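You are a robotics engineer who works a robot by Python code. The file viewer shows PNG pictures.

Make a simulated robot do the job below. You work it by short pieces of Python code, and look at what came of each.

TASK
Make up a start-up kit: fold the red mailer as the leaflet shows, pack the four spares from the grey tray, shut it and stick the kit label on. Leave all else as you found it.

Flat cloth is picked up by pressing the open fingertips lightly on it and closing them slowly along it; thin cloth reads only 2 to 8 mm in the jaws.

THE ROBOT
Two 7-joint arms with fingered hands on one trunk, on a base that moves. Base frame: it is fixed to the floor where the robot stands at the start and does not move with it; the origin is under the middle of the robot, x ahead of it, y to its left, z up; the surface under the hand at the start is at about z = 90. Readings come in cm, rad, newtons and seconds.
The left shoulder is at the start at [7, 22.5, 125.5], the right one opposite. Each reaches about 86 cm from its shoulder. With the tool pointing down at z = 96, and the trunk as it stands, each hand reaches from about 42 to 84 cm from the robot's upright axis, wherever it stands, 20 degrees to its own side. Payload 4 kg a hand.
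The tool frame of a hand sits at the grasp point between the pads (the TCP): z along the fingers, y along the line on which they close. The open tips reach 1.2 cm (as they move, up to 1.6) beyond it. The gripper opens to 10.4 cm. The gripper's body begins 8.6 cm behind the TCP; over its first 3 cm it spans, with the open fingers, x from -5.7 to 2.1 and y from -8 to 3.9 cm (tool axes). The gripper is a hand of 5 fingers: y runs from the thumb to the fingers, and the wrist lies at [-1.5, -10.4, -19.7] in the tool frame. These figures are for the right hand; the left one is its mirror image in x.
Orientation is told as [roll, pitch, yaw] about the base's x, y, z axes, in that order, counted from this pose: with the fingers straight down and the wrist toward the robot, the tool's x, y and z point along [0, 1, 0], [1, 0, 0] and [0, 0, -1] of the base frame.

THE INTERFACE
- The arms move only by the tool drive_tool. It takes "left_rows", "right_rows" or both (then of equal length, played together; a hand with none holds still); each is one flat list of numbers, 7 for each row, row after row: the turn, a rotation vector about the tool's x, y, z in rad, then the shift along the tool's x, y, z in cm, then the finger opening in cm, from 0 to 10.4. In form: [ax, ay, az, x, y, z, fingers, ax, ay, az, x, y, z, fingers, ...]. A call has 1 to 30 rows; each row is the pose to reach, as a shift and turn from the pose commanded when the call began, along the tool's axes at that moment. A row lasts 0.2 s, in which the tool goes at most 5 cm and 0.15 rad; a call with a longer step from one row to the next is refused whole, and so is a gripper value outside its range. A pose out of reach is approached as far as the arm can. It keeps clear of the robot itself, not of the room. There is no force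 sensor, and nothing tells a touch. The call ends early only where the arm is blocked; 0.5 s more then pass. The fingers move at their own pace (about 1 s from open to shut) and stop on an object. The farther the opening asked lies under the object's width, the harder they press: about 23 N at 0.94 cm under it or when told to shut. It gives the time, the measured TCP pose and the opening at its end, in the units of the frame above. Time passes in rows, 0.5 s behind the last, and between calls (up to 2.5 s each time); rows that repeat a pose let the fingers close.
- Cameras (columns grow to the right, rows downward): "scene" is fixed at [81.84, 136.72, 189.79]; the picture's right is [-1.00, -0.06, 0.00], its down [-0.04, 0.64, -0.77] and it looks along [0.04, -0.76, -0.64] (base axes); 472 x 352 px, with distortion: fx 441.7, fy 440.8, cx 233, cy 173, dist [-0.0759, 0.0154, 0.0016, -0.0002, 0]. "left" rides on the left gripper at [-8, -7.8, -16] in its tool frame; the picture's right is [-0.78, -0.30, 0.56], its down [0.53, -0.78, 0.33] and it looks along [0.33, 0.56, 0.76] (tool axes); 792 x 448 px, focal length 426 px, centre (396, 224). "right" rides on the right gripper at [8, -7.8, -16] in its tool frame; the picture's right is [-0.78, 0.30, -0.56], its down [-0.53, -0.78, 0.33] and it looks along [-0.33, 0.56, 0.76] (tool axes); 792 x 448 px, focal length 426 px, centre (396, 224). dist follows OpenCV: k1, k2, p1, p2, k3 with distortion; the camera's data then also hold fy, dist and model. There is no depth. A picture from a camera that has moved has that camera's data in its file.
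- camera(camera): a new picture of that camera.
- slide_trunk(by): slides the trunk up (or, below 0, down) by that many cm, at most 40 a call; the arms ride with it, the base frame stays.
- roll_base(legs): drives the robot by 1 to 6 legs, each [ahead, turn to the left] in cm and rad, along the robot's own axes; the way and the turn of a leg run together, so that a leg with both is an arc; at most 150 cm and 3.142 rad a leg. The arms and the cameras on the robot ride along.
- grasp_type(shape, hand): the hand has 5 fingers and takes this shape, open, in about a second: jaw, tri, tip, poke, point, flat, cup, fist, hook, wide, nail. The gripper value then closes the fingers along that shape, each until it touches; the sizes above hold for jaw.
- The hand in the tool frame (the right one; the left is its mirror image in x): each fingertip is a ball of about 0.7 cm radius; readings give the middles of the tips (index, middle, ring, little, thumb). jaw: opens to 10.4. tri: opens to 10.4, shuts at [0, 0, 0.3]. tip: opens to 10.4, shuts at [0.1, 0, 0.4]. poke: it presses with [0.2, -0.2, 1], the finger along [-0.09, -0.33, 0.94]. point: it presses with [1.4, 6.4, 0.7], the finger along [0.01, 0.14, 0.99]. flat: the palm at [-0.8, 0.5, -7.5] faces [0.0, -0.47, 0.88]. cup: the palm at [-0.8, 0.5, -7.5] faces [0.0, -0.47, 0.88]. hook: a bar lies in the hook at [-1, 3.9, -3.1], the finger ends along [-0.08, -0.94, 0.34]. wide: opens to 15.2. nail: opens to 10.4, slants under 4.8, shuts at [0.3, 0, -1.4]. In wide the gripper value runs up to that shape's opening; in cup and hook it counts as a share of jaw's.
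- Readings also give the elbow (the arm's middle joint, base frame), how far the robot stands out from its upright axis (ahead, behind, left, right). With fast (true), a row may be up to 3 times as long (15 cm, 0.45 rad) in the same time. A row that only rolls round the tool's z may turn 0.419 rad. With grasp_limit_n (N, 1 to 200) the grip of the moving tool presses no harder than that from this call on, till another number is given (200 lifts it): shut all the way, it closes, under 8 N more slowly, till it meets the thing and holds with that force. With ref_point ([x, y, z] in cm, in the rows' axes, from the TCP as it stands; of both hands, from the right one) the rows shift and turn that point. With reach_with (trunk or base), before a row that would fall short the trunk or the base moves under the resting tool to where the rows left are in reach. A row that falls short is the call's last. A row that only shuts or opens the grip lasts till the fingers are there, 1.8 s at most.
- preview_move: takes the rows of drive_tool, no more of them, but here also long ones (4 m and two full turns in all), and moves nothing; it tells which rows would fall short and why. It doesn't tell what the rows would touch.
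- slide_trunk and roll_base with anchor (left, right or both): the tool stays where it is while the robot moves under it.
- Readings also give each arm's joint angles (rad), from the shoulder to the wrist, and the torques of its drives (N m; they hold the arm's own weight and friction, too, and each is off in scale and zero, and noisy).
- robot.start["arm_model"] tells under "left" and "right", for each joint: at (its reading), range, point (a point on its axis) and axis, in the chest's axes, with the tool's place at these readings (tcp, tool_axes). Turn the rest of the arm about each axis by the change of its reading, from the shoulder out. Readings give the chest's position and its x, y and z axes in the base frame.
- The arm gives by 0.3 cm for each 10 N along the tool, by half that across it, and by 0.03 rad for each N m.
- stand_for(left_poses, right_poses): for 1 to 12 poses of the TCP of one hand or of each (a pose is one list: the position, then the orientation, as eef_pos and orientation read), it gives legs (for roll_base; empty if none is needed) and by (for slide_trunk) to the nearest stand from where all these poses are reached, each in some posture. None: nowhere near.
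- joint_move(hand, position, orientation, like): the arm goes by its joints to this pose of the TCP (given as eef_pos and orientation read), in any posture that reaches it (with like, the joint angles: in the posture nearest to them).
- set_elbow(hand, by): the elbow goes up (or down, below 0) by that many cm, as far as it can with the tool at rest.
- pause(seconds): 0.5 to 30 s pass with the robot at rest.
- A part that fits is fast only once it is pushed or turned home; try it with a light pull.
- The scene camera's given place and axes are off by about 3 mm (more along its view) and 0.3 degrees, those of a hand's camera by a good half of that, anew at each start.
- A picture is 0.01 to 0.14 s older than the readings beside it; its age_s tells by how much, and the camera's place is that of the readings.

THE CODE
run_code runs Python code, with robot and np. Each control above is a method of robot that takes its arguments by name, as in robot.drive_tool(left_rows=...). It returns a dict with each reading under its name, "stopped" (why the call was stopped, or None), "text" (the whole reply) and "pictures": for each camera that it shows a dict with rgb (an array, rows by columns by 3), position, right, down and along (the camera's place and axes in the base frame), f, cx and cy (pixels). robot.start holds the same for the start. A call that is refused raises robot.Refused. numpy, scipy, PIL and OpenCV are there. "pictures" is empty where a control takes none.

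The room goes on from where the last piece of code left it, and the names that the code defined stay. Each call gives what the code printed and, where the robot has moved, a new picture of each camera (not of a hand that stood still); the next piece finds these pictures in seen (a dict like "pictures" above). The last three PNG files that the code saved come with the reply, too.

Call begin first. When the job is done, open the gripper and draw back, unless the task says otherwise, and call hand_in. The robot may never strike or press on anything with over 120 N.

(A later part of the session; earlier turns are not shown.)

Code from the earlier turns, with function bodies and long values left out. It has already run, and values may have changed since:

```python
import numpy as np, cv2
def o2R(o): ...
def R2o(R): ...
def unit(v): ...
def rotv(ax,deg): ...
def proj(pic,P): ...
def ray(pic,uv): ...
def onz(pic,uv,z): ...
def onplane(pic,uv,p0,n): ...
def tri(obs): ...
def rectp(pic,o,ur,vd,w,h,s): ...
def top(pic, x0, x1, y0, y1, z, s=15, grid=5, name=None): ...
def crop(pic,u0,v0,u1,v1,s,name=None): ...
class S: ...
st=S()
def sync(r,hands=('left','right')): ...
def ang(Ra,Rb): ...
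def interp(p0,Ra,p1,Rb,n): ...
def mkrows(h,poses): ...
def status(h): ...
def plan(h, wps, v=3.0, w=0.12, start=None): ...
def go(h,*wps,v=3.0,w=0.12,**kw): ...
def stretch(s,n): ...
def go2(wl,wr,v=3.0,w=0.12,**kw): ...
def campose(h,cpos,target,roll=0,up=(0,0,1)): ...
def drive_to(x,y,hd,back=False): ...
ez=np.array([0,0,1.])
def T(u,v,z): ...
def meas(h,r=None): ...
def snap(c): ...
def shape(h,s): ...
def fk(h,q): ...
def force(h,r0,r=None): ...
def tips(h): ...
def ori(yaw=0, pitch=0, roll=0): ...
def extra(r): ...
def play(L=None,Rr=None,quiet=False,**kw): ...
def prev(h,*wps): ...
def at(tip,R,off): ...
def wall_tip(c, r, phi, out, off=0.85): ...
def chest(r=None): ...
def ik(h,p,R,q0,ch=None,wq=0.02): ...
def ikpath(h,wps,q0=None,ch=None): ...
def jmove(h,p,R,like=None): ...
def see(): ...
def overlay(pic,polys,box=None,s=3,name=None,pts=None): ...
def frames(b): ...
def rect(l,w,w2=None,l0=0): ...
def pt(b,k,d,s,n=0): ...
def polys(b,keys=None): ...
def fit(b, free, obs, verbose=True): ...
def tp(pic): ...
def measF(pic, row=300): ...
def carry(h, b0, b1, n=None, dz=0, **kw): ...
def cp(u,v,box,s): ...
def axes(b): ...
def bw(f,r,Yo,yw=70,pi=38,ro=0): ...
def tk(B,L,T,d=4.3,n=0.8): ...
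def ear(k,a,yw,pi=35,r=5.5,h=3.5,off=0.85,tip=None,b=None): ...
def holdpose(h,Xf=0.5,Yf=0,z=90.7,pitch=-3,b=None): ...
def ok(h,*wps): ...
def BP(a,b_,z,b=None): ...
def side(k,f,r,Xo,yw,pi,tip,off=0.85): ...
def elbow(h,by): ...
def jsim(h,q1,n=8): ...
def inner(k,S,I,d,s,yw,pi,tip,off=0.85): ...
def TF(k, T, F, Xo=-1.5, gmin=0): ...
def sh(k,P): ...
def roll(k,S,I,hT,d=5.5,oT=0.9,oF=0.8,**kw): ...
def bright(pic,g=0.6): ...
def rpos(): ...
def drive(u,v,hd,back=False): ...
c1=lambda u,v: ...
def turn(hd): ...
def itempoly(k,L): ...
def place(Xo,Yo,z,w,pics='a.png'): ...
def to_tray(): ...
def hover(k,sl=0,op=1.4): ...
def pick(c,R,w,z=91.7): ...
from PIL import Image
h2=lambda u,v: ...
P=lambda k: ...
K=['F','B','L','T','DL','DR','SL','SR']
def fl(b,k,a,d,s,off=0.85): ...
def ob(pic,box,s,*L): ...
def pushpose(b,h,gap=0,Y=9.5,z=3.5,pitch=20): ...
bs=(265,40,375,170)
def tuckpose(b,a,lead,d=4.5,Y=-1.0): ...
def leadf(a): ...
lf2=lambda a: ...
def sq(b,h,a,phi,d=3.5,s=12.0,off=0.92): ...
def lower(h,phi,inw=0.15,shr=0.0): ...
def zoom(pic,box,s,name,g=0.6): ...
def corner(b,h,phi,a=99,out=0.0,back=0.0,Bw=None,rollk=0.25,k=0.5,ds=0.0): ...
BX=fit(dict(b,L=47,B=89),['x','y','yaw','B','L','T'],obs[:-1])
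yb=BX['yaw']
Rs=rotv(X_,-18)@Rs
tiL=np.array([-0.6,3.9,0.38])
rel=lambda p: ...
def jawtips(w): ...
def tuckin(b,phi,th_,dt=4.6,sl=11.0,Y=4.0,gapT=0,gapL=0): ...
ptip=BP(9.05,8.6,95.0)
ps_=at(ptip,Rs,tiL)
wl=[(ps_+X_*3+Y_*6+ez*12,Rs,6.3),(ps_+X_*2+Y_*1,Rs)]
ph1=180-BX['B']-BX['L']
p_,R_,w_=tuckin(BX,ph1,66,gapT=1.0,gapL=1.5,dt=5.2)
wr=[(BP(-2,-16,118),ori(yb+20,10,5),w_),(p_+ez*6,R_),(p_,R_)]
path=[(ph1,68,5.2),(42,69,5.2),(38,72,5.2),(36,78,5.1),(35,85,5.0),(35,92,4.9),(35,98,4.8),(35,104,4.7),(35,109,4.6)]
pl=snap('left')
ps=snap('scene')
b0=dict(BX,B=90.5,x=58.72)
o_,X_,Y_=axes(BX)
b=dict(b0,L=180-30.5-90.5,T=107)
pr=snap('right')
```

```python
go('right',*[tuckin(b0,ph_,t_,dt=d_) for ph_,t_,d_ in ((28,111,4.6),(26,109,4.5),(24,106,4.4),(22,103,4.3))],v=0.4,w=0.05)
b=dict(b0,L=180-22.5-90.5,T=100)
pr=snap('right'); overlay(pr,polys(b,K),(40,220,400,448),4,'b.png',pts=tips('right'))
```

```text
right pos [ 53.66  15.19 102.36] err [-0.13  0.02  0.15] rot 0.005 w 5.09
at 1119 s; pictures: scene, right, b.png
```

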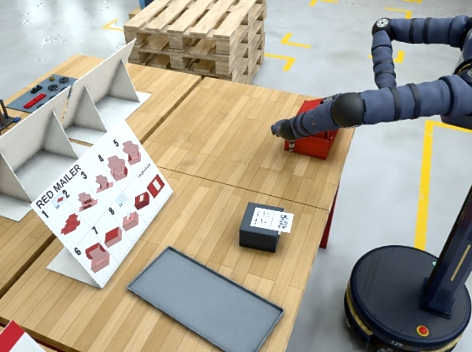

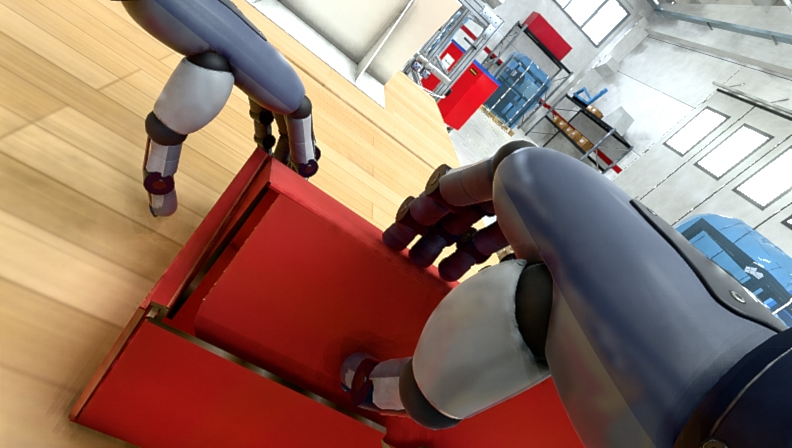

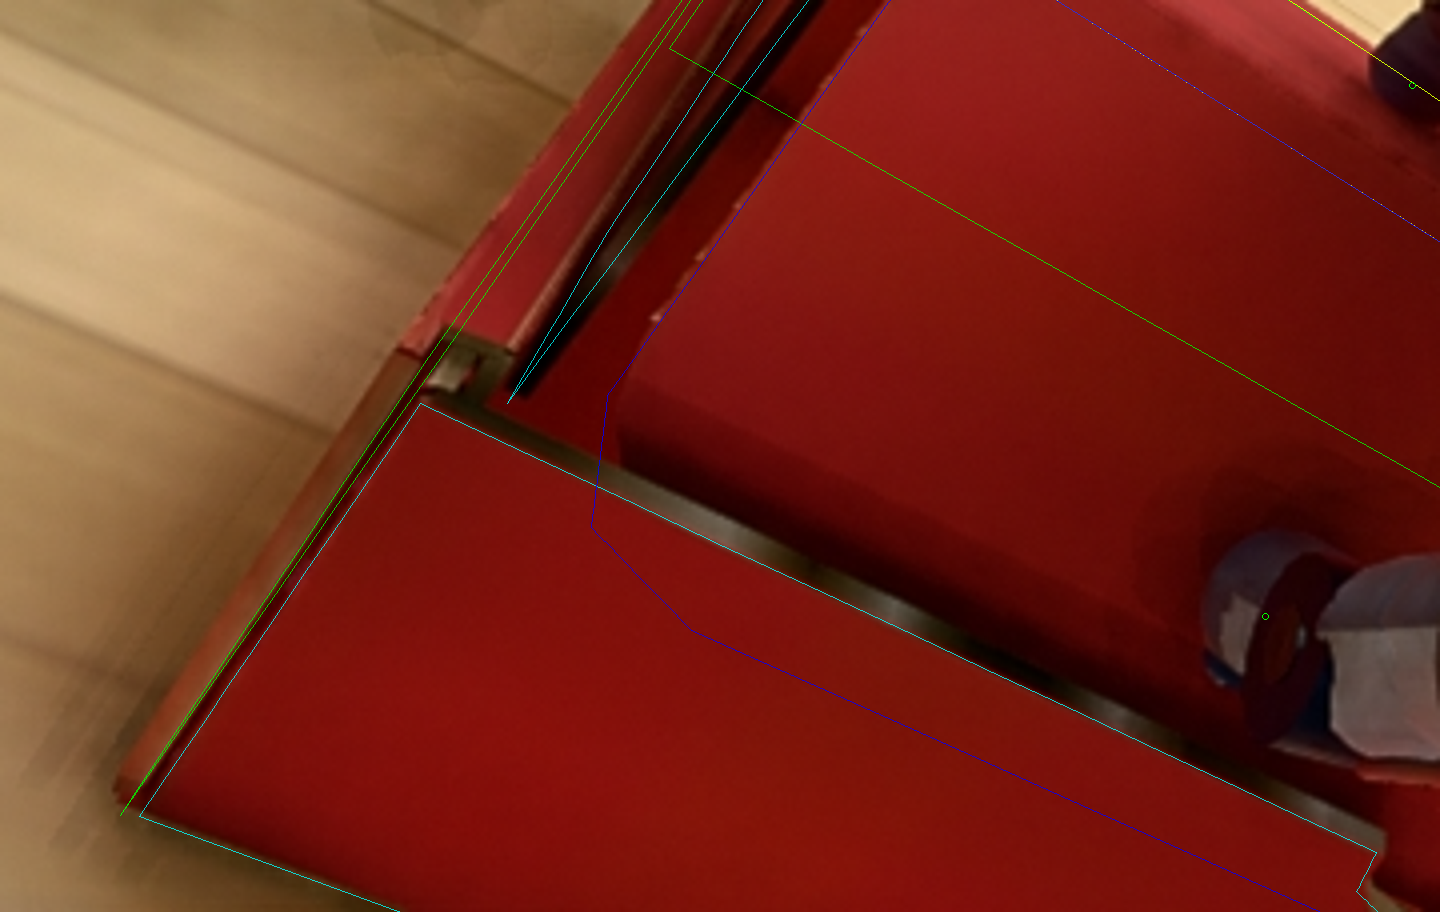

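```python
def onlid(b,phi,pitch,w,sl=11.0,Y=4.0,gap=0):
    c=dict(b,L=180-phi-b['B']); R=ori(b['yaw'],pitch); return pt(c,'L',sl,Y,-0.92-gap)-R@jawtips(w)[0]*[1,1,1]+R@np.array([-1.1,0,0]),R,w
print(np.round(onlid(b0,22,30,5.1)[0]-st.cmd['right'][0],2), np.degrees(np.arcsin(st.cmd['right'][1][2,1])))
go('right',onlid(b0,22,24,6.0),onlid(b0,21,15,7.2),onlid(b0,20,8,8.3),v=0.5,w=0.07)
go('right',*[onlid(b0,ph_,5,8.3) for ph_ in (17,14,11,8,6,4)],v=0.4)
b=dict(b0,L=180-4-90.5,T=88)
pl=snap('left'); pr=snap('right'); ps=snap('scene'); overlay(pl,polys(b,K),None,1.5,'a.png',pts=tips('left')); overlay(pr,polys(b,K),None,1.5,'b.png',pts=tips('right'))
```

```text
[ 0.09 -0.    0.09] 28.84598883291731
right pos [ 51.85  15.29 103.04] err [-0.01  0.03  0.07] rot 0.008 w 8.54
right pos [ 51.    15.42 100.23] err [ 0.04  0.13 -0.06] rot 0.005 w 8.26
at 1123 s; pictures: scene, right, a.png, b.png
```

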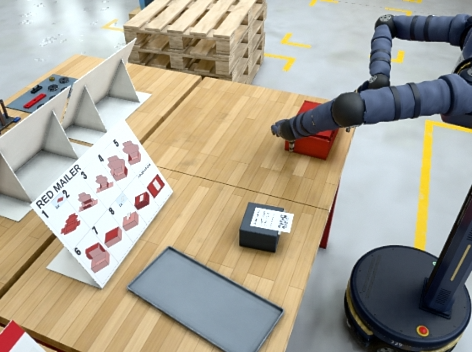

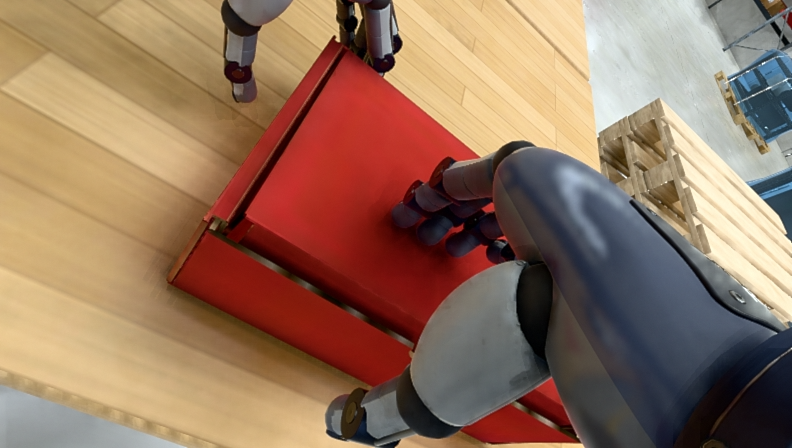

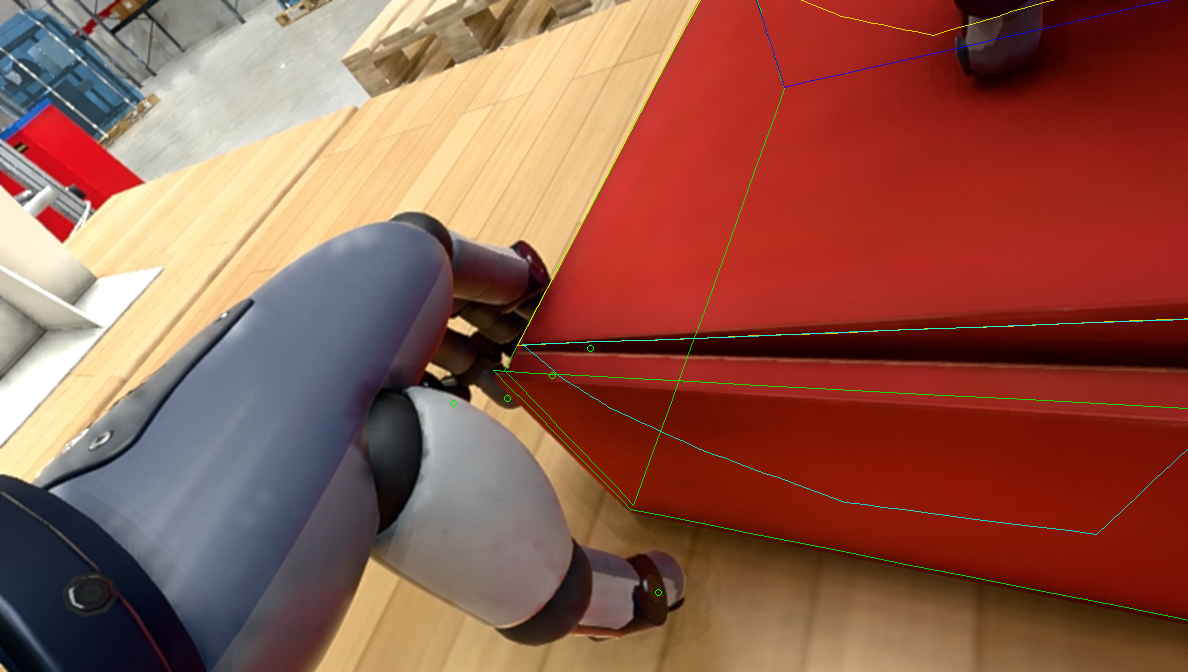

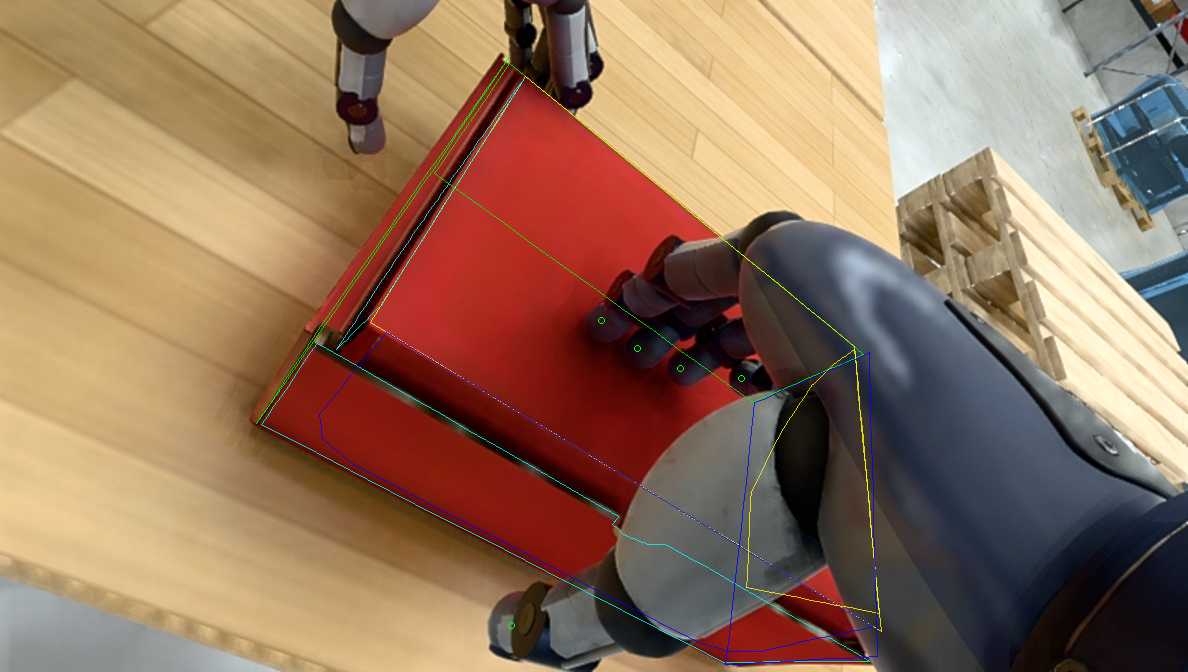

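```python
r0=st.last
for ph_ in (2,0.5,-1,-2.5):
    go('right',onlid(b0,ph_,5,8.3),v=0.3,quiet=True); F=force('right',r0); print(ph_,np.round(F,1),status('right'),np.round(tips('right')[:3,2],2))
    if F[2]>9: break
b=dict(b0,L=90,T=88)
pl=snap('left'); pr=snap('right'); overlay(pl,polys(b,K),None,1.5,'a.png',pts=tips('left')); overlay(pr,polys(b,K),None,1.5,'b.png',pts=tips('right'))
```

```text
2 [-0.8 -1.1  1.2] right pos [ 50.88  15.34 100.04] err [-0.03  0.04  0.14] rot 0.004 w 8.26 [100.11 100.09 100.49]
0.5 [-1.1  0.2 -1.9] right pos [50.84 15.29 99.62] err [-0.04 -0.01  0.  ] rot 0.004 w 8.21 [ 99.67  99.6  100.04]
-1 [-1.9 -0.8  0.9] right pos [50.88 15.34 99.54] err [0.02 0.04 0.21] rot 0.005 w 8.23 [99.6  99.55 99.97]
-2.5 [-2.5 -1.4  0.9] right pos [50.7  15.17 99.23] err [-0.14 -0.13  0.19] rot 0.006 w 8.33 [99.3  99.26 99.68]
at 1126 s; pictures: scene, right, a.png, b.png
```

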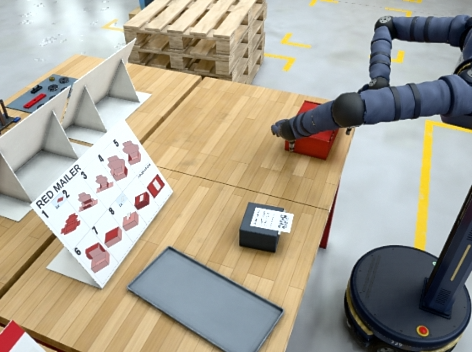

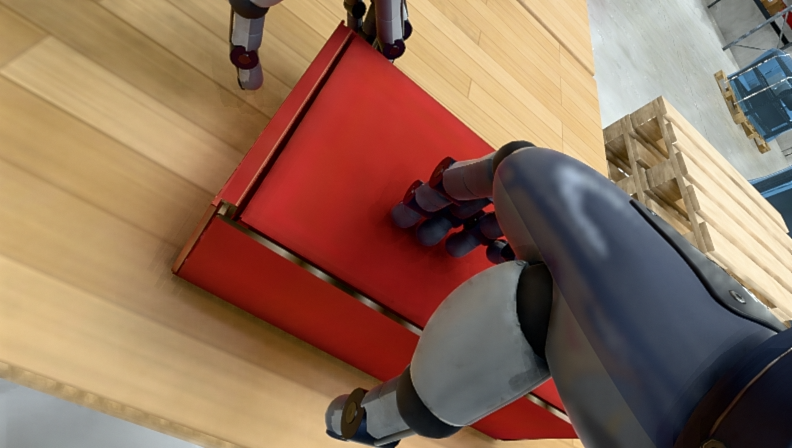

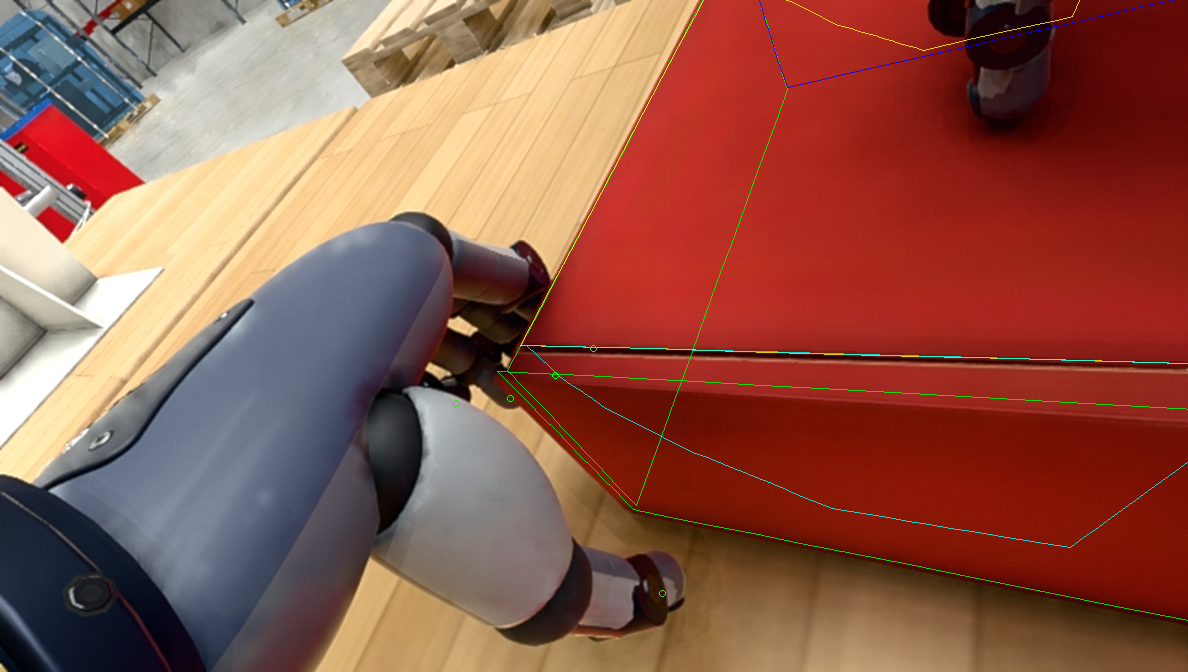

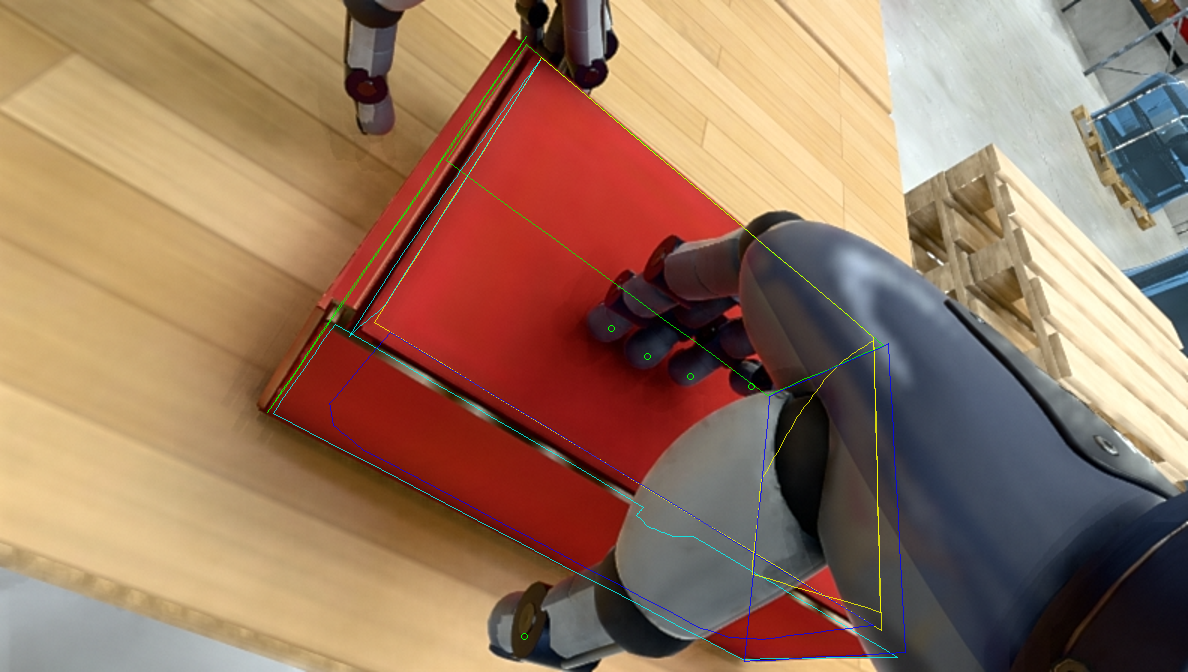

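```python
for ph_ in (-3.7,-4.9,-6):
    go('right',onlid(b0,ph_,5,8.3),v=0.3,quiet=True); F=force('right',r0); print(ph_,np.round(F,1),status('right'),np.round(tips('right')[:3,2],2))
    if F[2]>5: break
r=robot.pause(seconds=20); st.last=r
pl0=snap('left')
p_,R_=st.cmd['right']; go('right',(p_+ez*1.0,R_),v=0.15); go('right',(p_+ez*5,R_),v=0.8)
r=robot.pause(seconds=3); st.last=r
pl=snap('left'); pr=snap('right'); overlay(pl,polys(b,K),None,1.5,'a.png'); overlay(pr,polys(b,K),None,1.5,'b.png'); overlay(pl0,polys(b,K),None,1.5,'c.png')
```

```text
-3.7 [-2.8 -0.8  1.5] right pos [50.73 15.39 99.03] err [-0.11  0.09  0.22] rot 0.008 w 8.33 [99.12 99.1  99.5 ]
-4.9 [-2.6  0.1  6.6] right pos [50.75 15.37 98.98] err [-0.09  0.06  0.4 ] rot 0.010 w 8.28 [99.08 99.06 99.46]
right pos [50.7  15.29 99.57] err [-0.14 -0.02 -0.01] rot 0.004 w 8.30
right pos [ 50.84  15.27 103.47] err [ 0.01 -0.04 -0.11] rot 0.003 w 8.30
at 1153 s; pictures: scene, right, a.png, b.png, c.png
```

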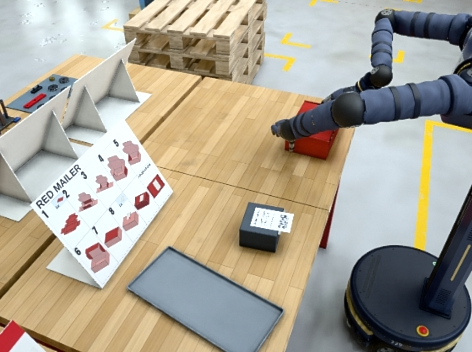

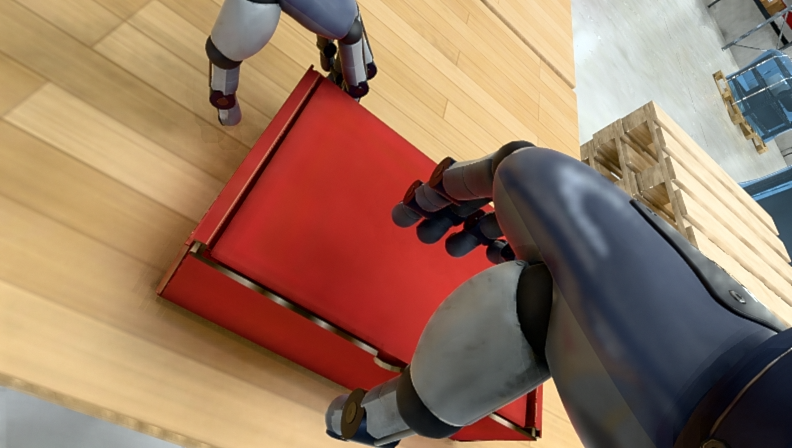

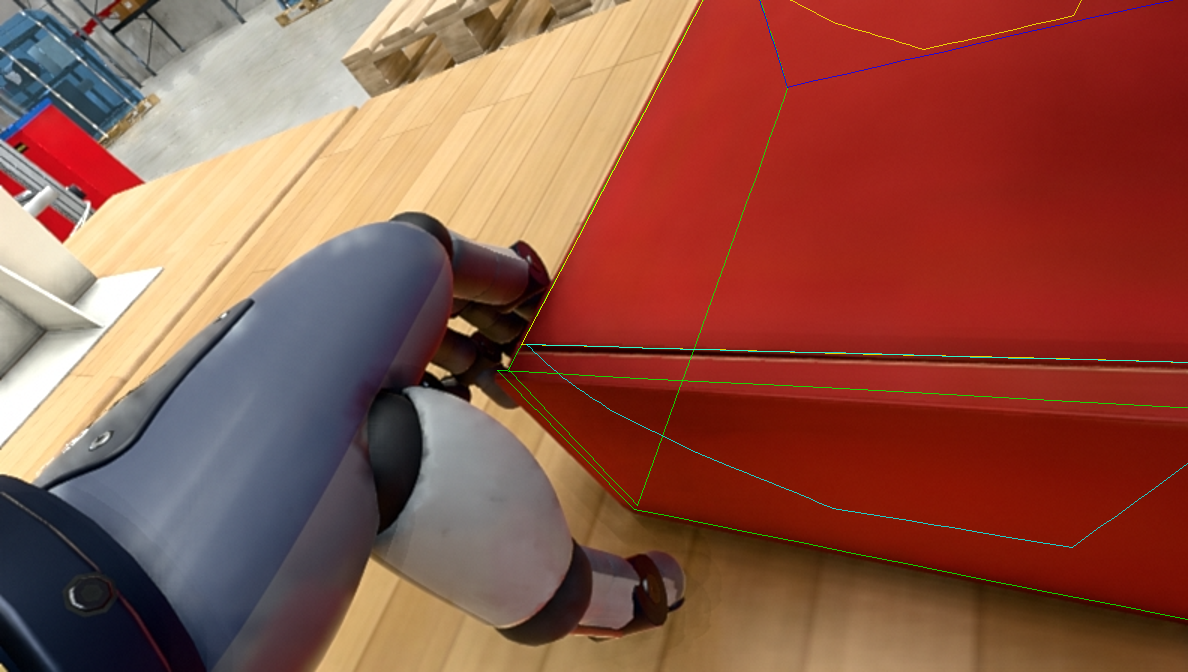

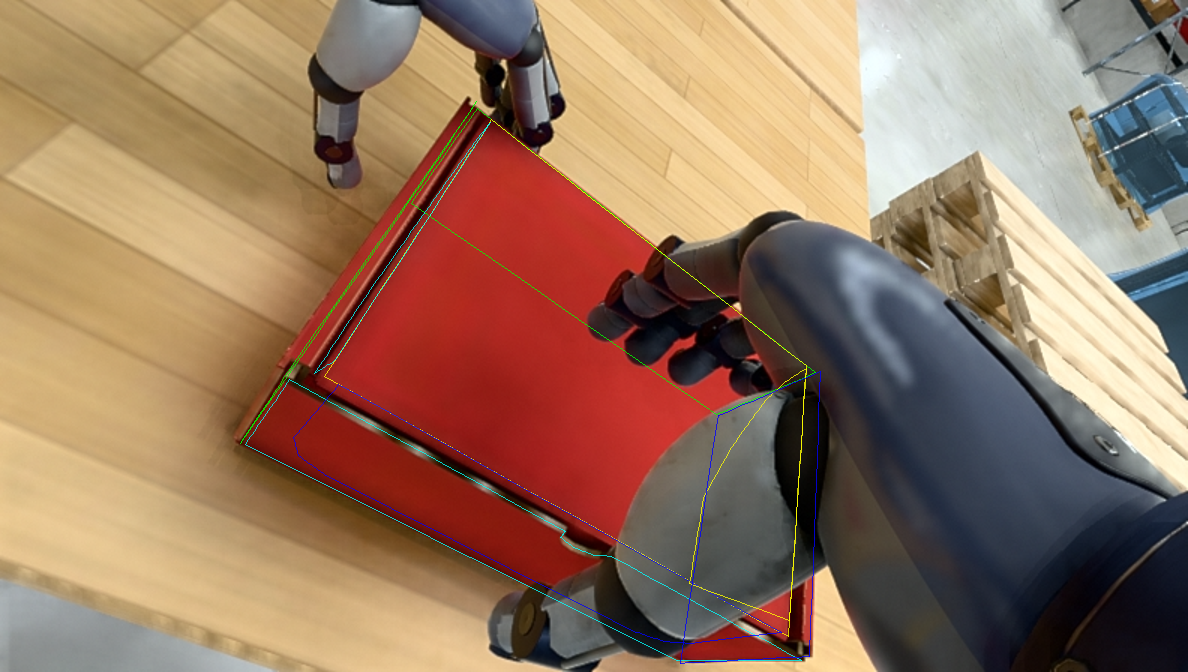

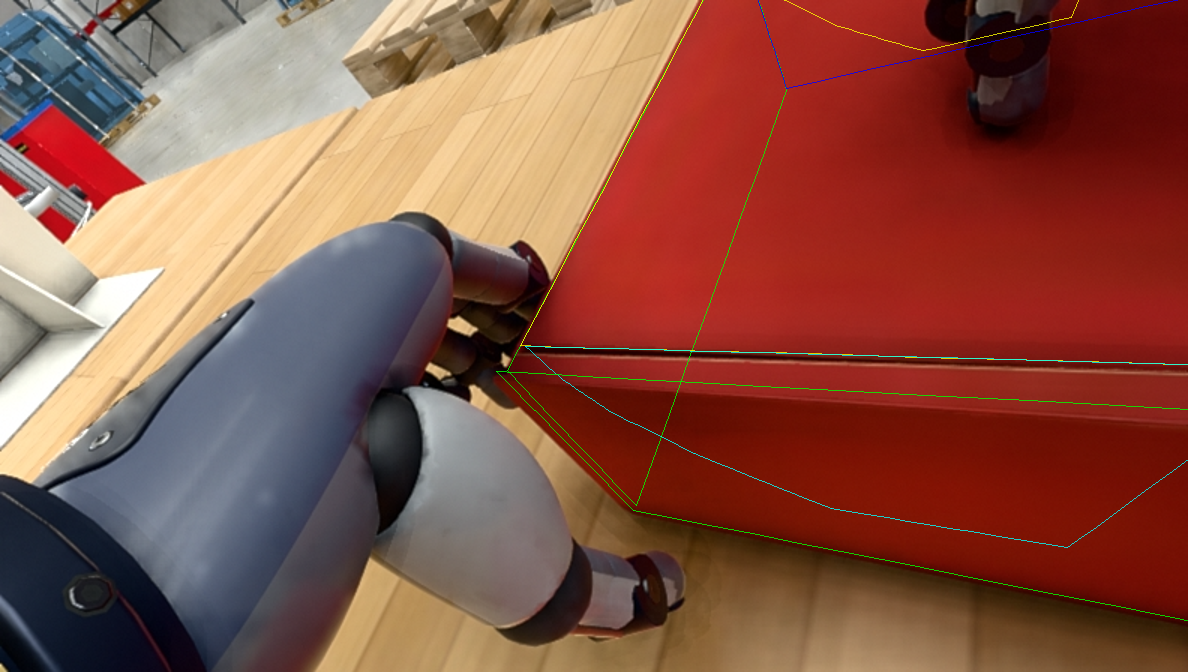

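```python
BX=dict(b0,L=89.5,T=88,DL=90,DR=90)
go('left',(ps_+X_*1.5+Y_*1,Rs),(ps_+X_*2+Y_*6+ez*10,Rs),v=1.2)
go2([(BP(-3,20,110),ori(yb-20,10))],[(BP(-5,-12,110),ori(yb,10))])
pl1=snap('left'); pr1=snap('right'); r=robot.pause(seconds=30); st.last=r
pl=snap('left'); pr=snap('right'); ps=snap('scene')
print(np.abs(pl['rgb'].astype(int)-pl1['rgb']).mean(),np.abs(pr['rgb'].astype(int)-pr1['rgb']).mean())
K2=['F','B','L','SL','SR']
overlay(pl,polys(BX,K2),None,2,'a.png'); overlay(pr,polys(BX,K2),None,2,'b.png'); overlay(ps,polys(BX,K2),(265,70,375,170),8,'c.png')
```

```text
left pos [ 68.52  28.48 104.29] err [ 0.04 -0.11  0.02] rot 0.001 w 6.48
left pos [ 56.64  31.08 110.09] err [0.02 0.02 0.09] rot 0.005 w 6.48
right pos [ 53.24  -0.69 110.04] err [0.06 0.13 0.04] rot 0.008 w 8.30
5.162605406746032 3.7921749113155365
at 1188 s; pictures: scene, right, left, a.png, b.png, c.png
```

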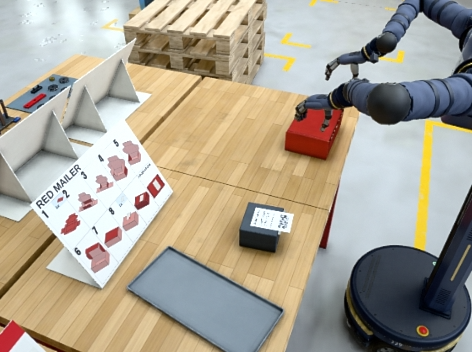

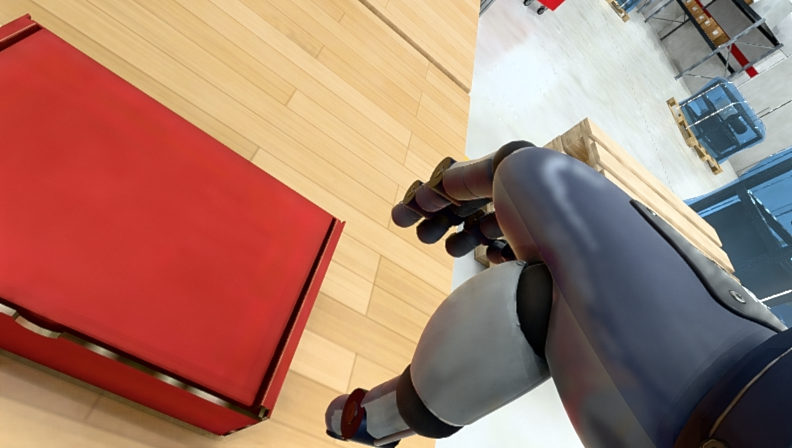

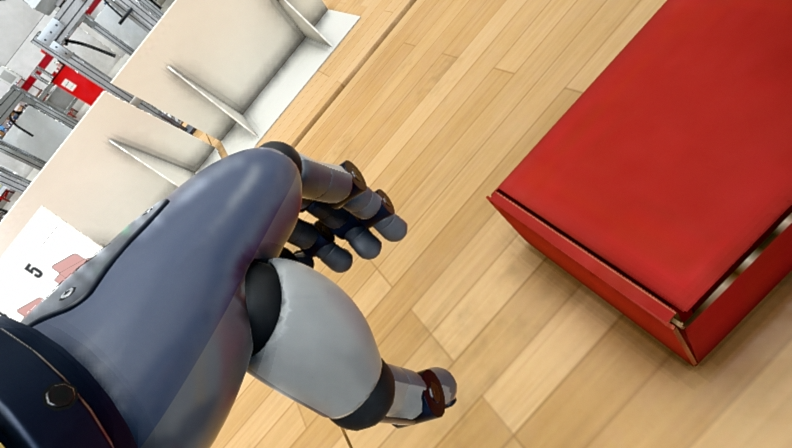

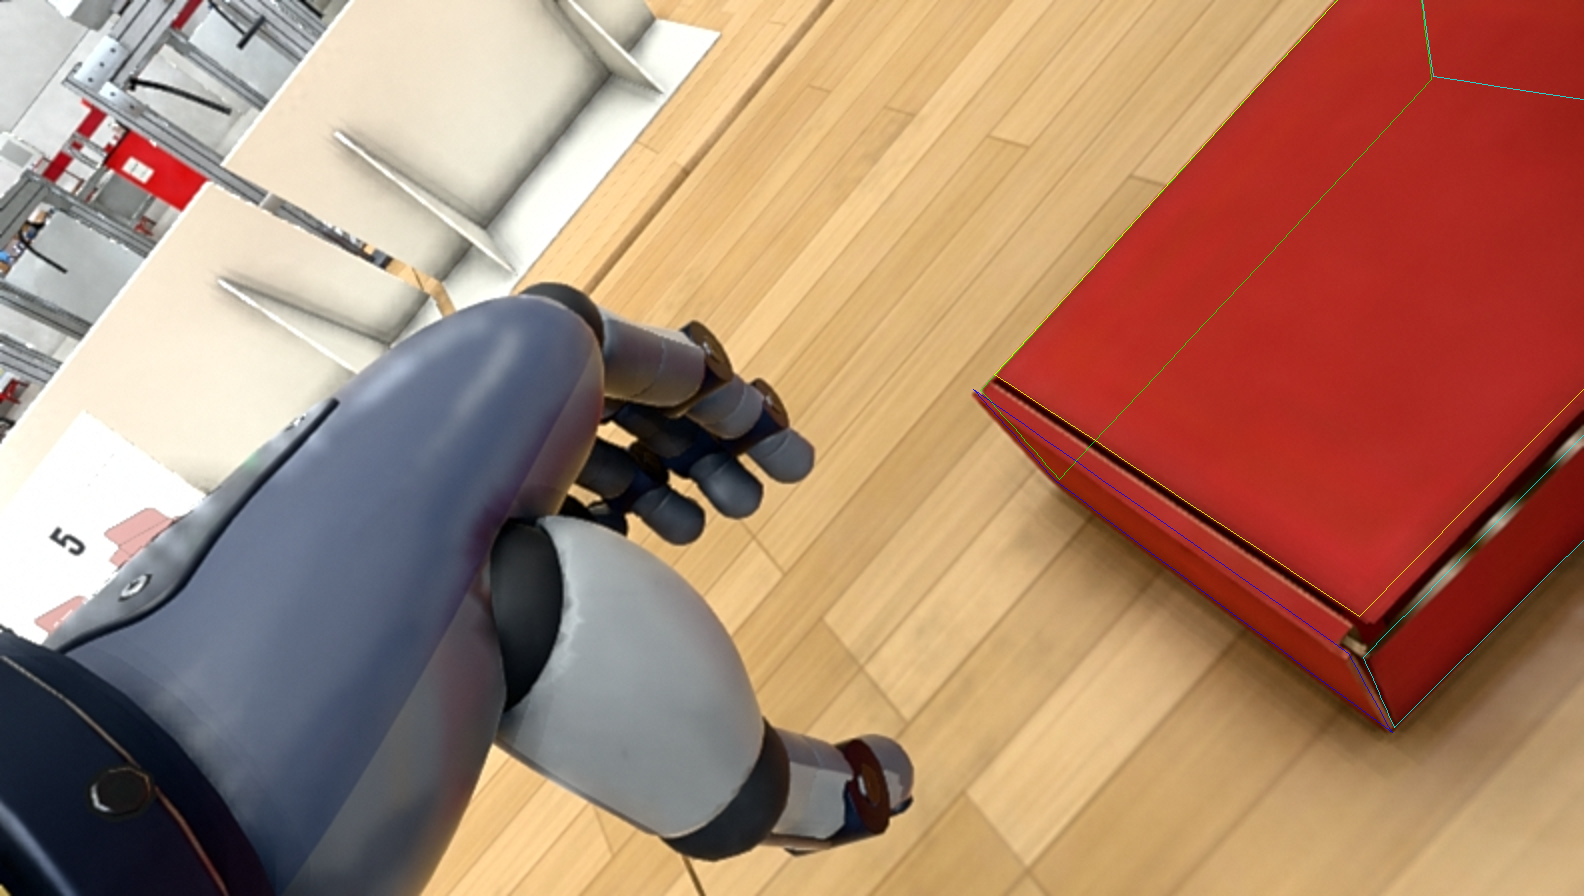

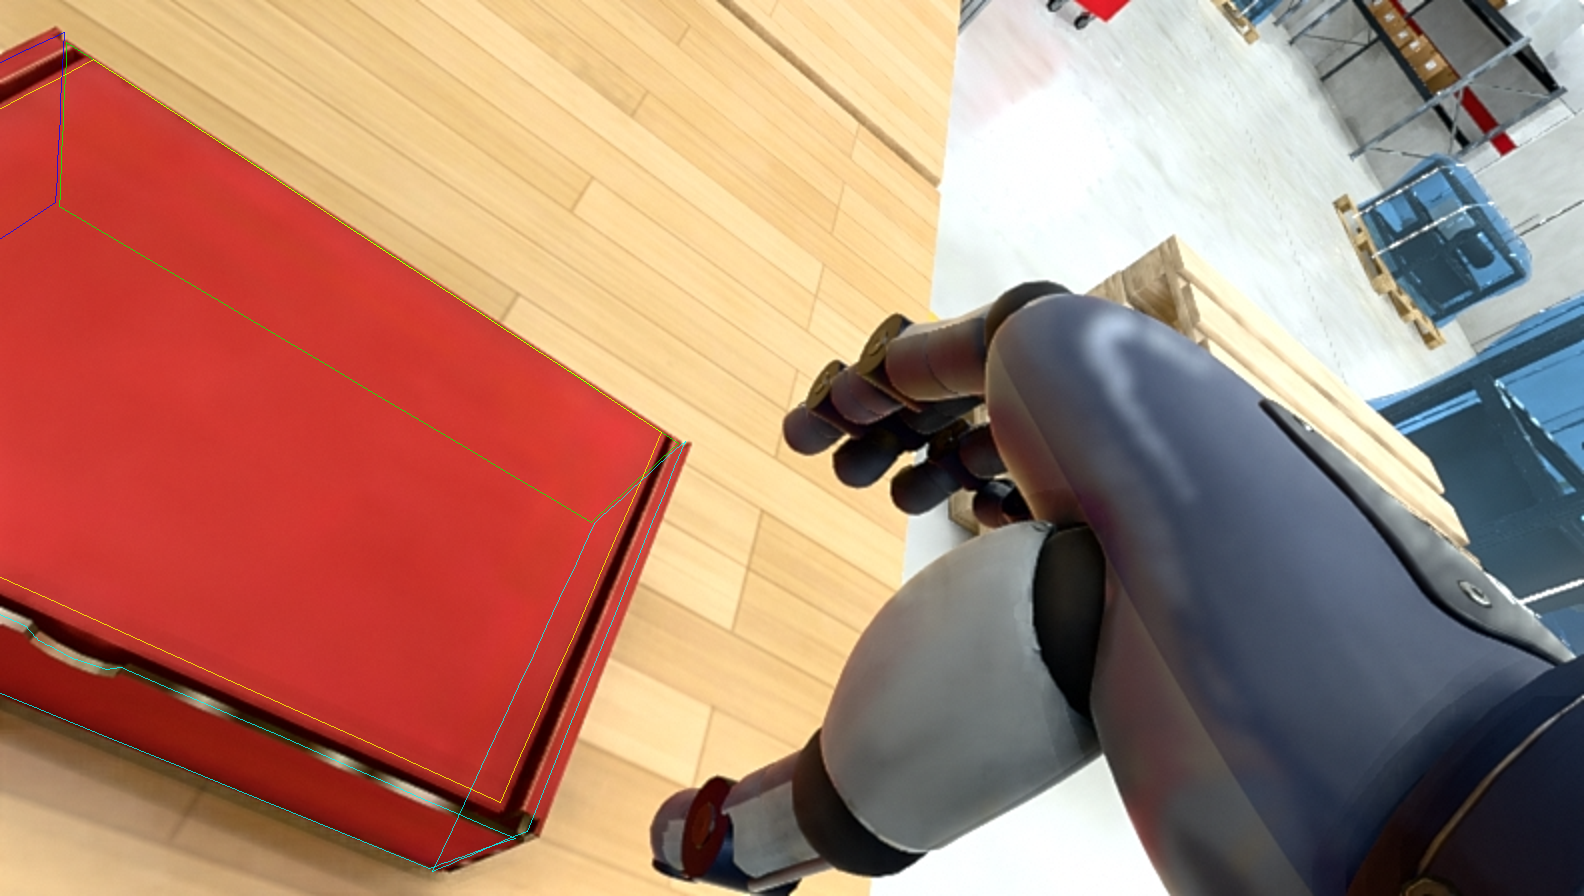

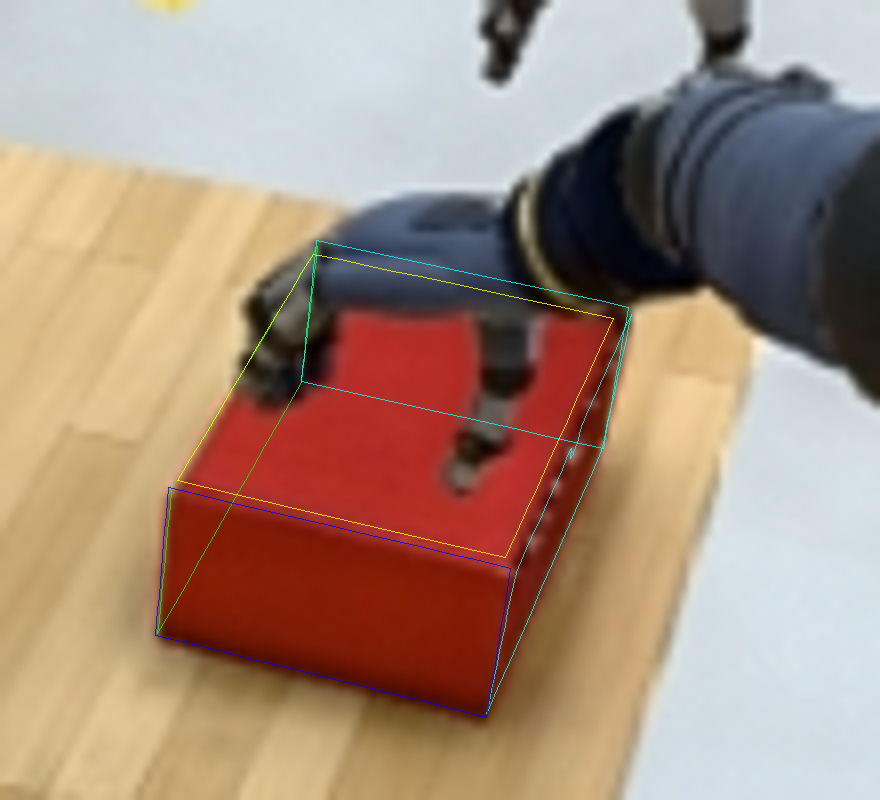

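```python
ps=snap('scene')
print(np.round(onz(ps,(173,191),90.2),1),np.round(onz(ps,(102,288),90.2),1))
wv=[([58,48,112],ori(10,25)),([78,68,110],ori(15,30))]
print(prev('left',*wv)); ikpath('left',wv)
```

```text
[95.9 58.6 90.2] [ 96.3 100.8  90.2]
every row is in reach
[ 1.46  1.42 -1.83  2.36  0.16 -1.17  1.64] 0.0 0.0 elbow [ 24.  72. 133.]
[ 1.33  1.21 -1.65  1.33  0.27 -0.45  1.46] 0.0 0.0 elbow [ 30.  69. 131.]
at 1188 s; pictures: scene
```

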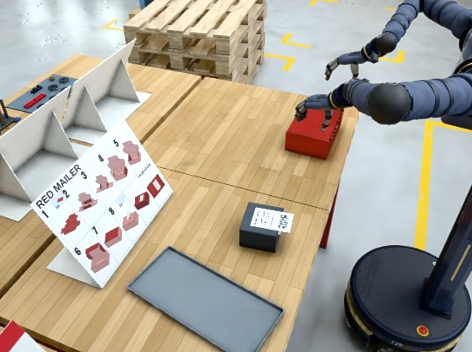

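```python
wv=[([60,48,112],ori(5,15)),([80,72,108],ori(5,20))]
ok('left',*wv); go('left',*wv,v=2.5)
pl=snap('left'); Image.fromarray(pl['rgb']).resize((1584,896),Image.LANCZOS).save('a.png')
```

```text
left pos [ 79.97  71.92 108.06] err [-0.03 -0.08  0.06] rot 0.003 w 6.48
at 1193 s; pictures: scene, left, a.png
```

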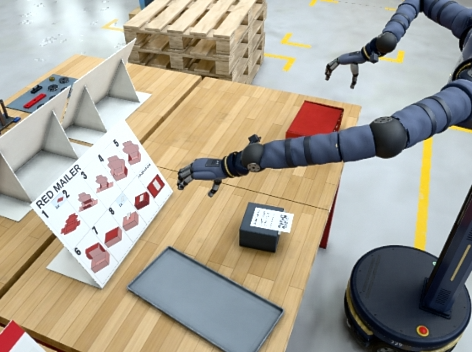

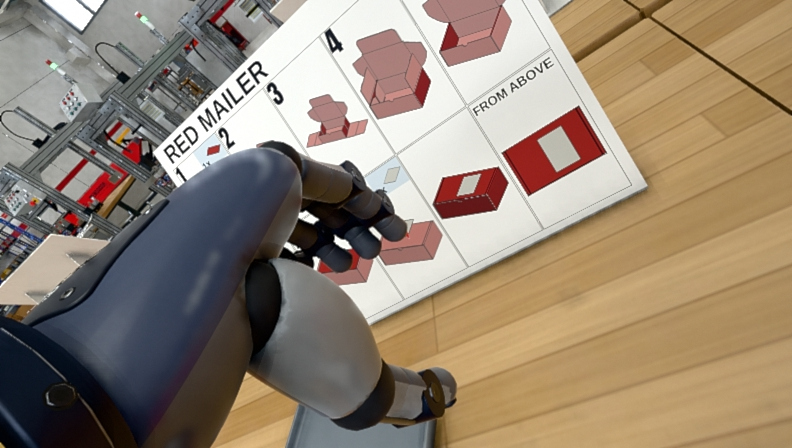

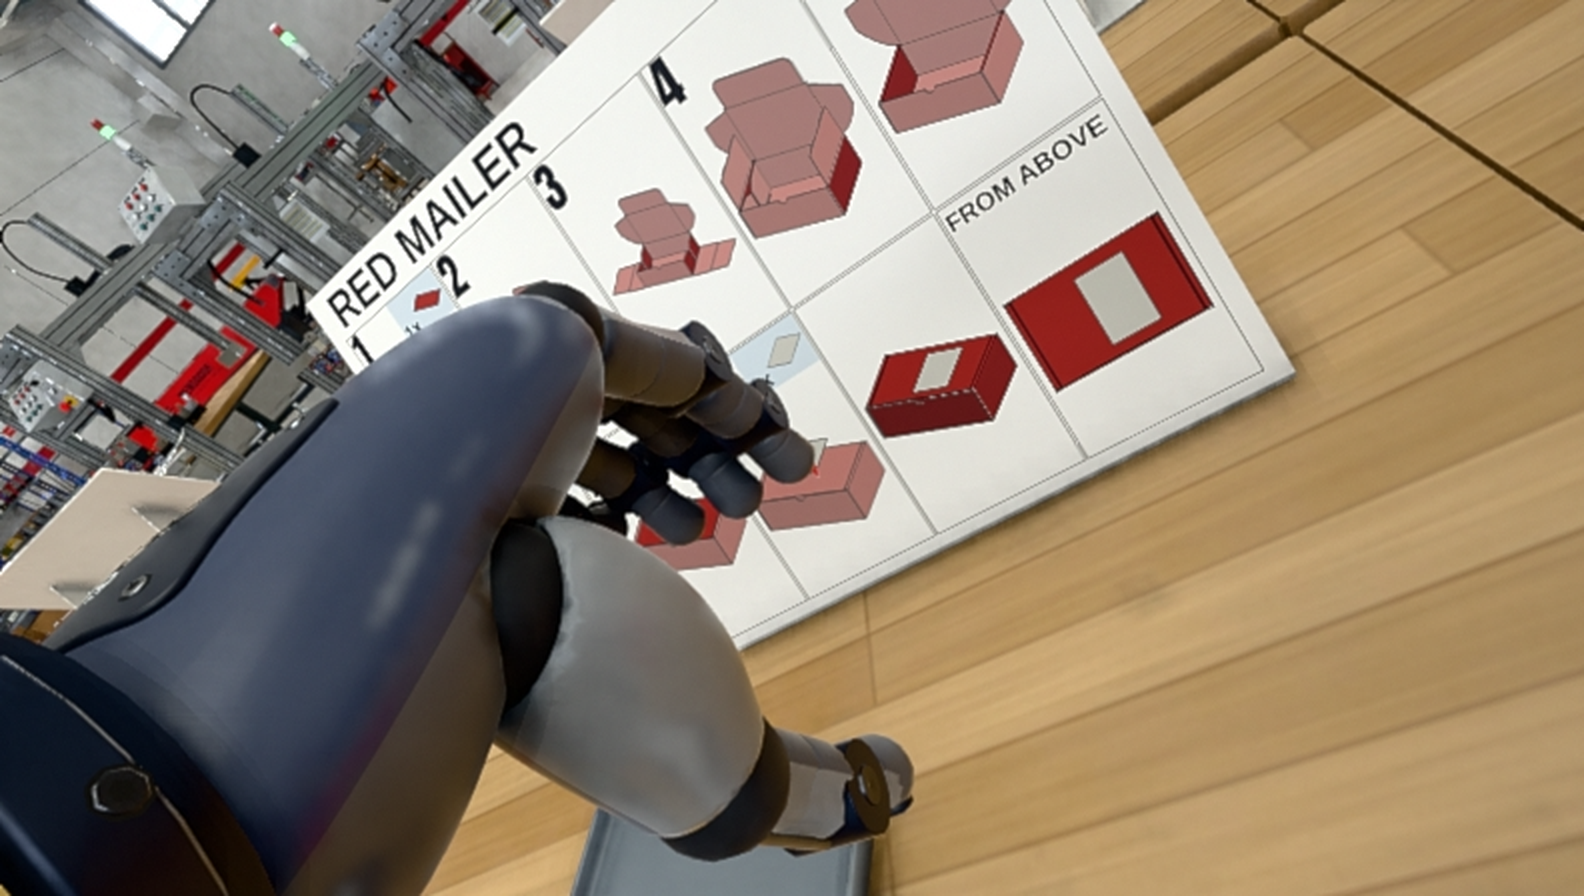

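```python
src=np.float32([h2(1004,305),h2(1158,211),h2(1214,305),h2(1057,391)]); S_=30; m=60
dst=np.float32([(m,m),(m+24.6*S_,m),(m+24.6*S_,m+16.3*S_),(m,m+16.3*S_)])
H=cv2.getPerspectiveTransform(src,dst)
im=cv2.warpPerspective(pl['rgb'],H,(int(24.6*S_+2*m),int(16.3*S_+2*m)),flags=cv2.INTER_CUBIC); Image.fromarray(im).save('a.png')
msk=(im.min(2)>150); msk[:m+20]=0; msk[-m-20:]=0; msk[:,:m+60]=0; msk[:,-m-60:]=0
ys,xs=np.nonzero(msk); print((xs.mean()-m)/S_-12.3,(ys.mean()-m)/S_-8.15,np.ptp(xs)/S_,np.ptp(ys)/S_)
zoom(pl,(420,150,520,230),10,'b.png',g=0.8)
```

```text
1.832675556271015 0.013170744795020894 7.266666666666667 11.533333333333333
at 1193 s; pictures: a.png, b.png
```

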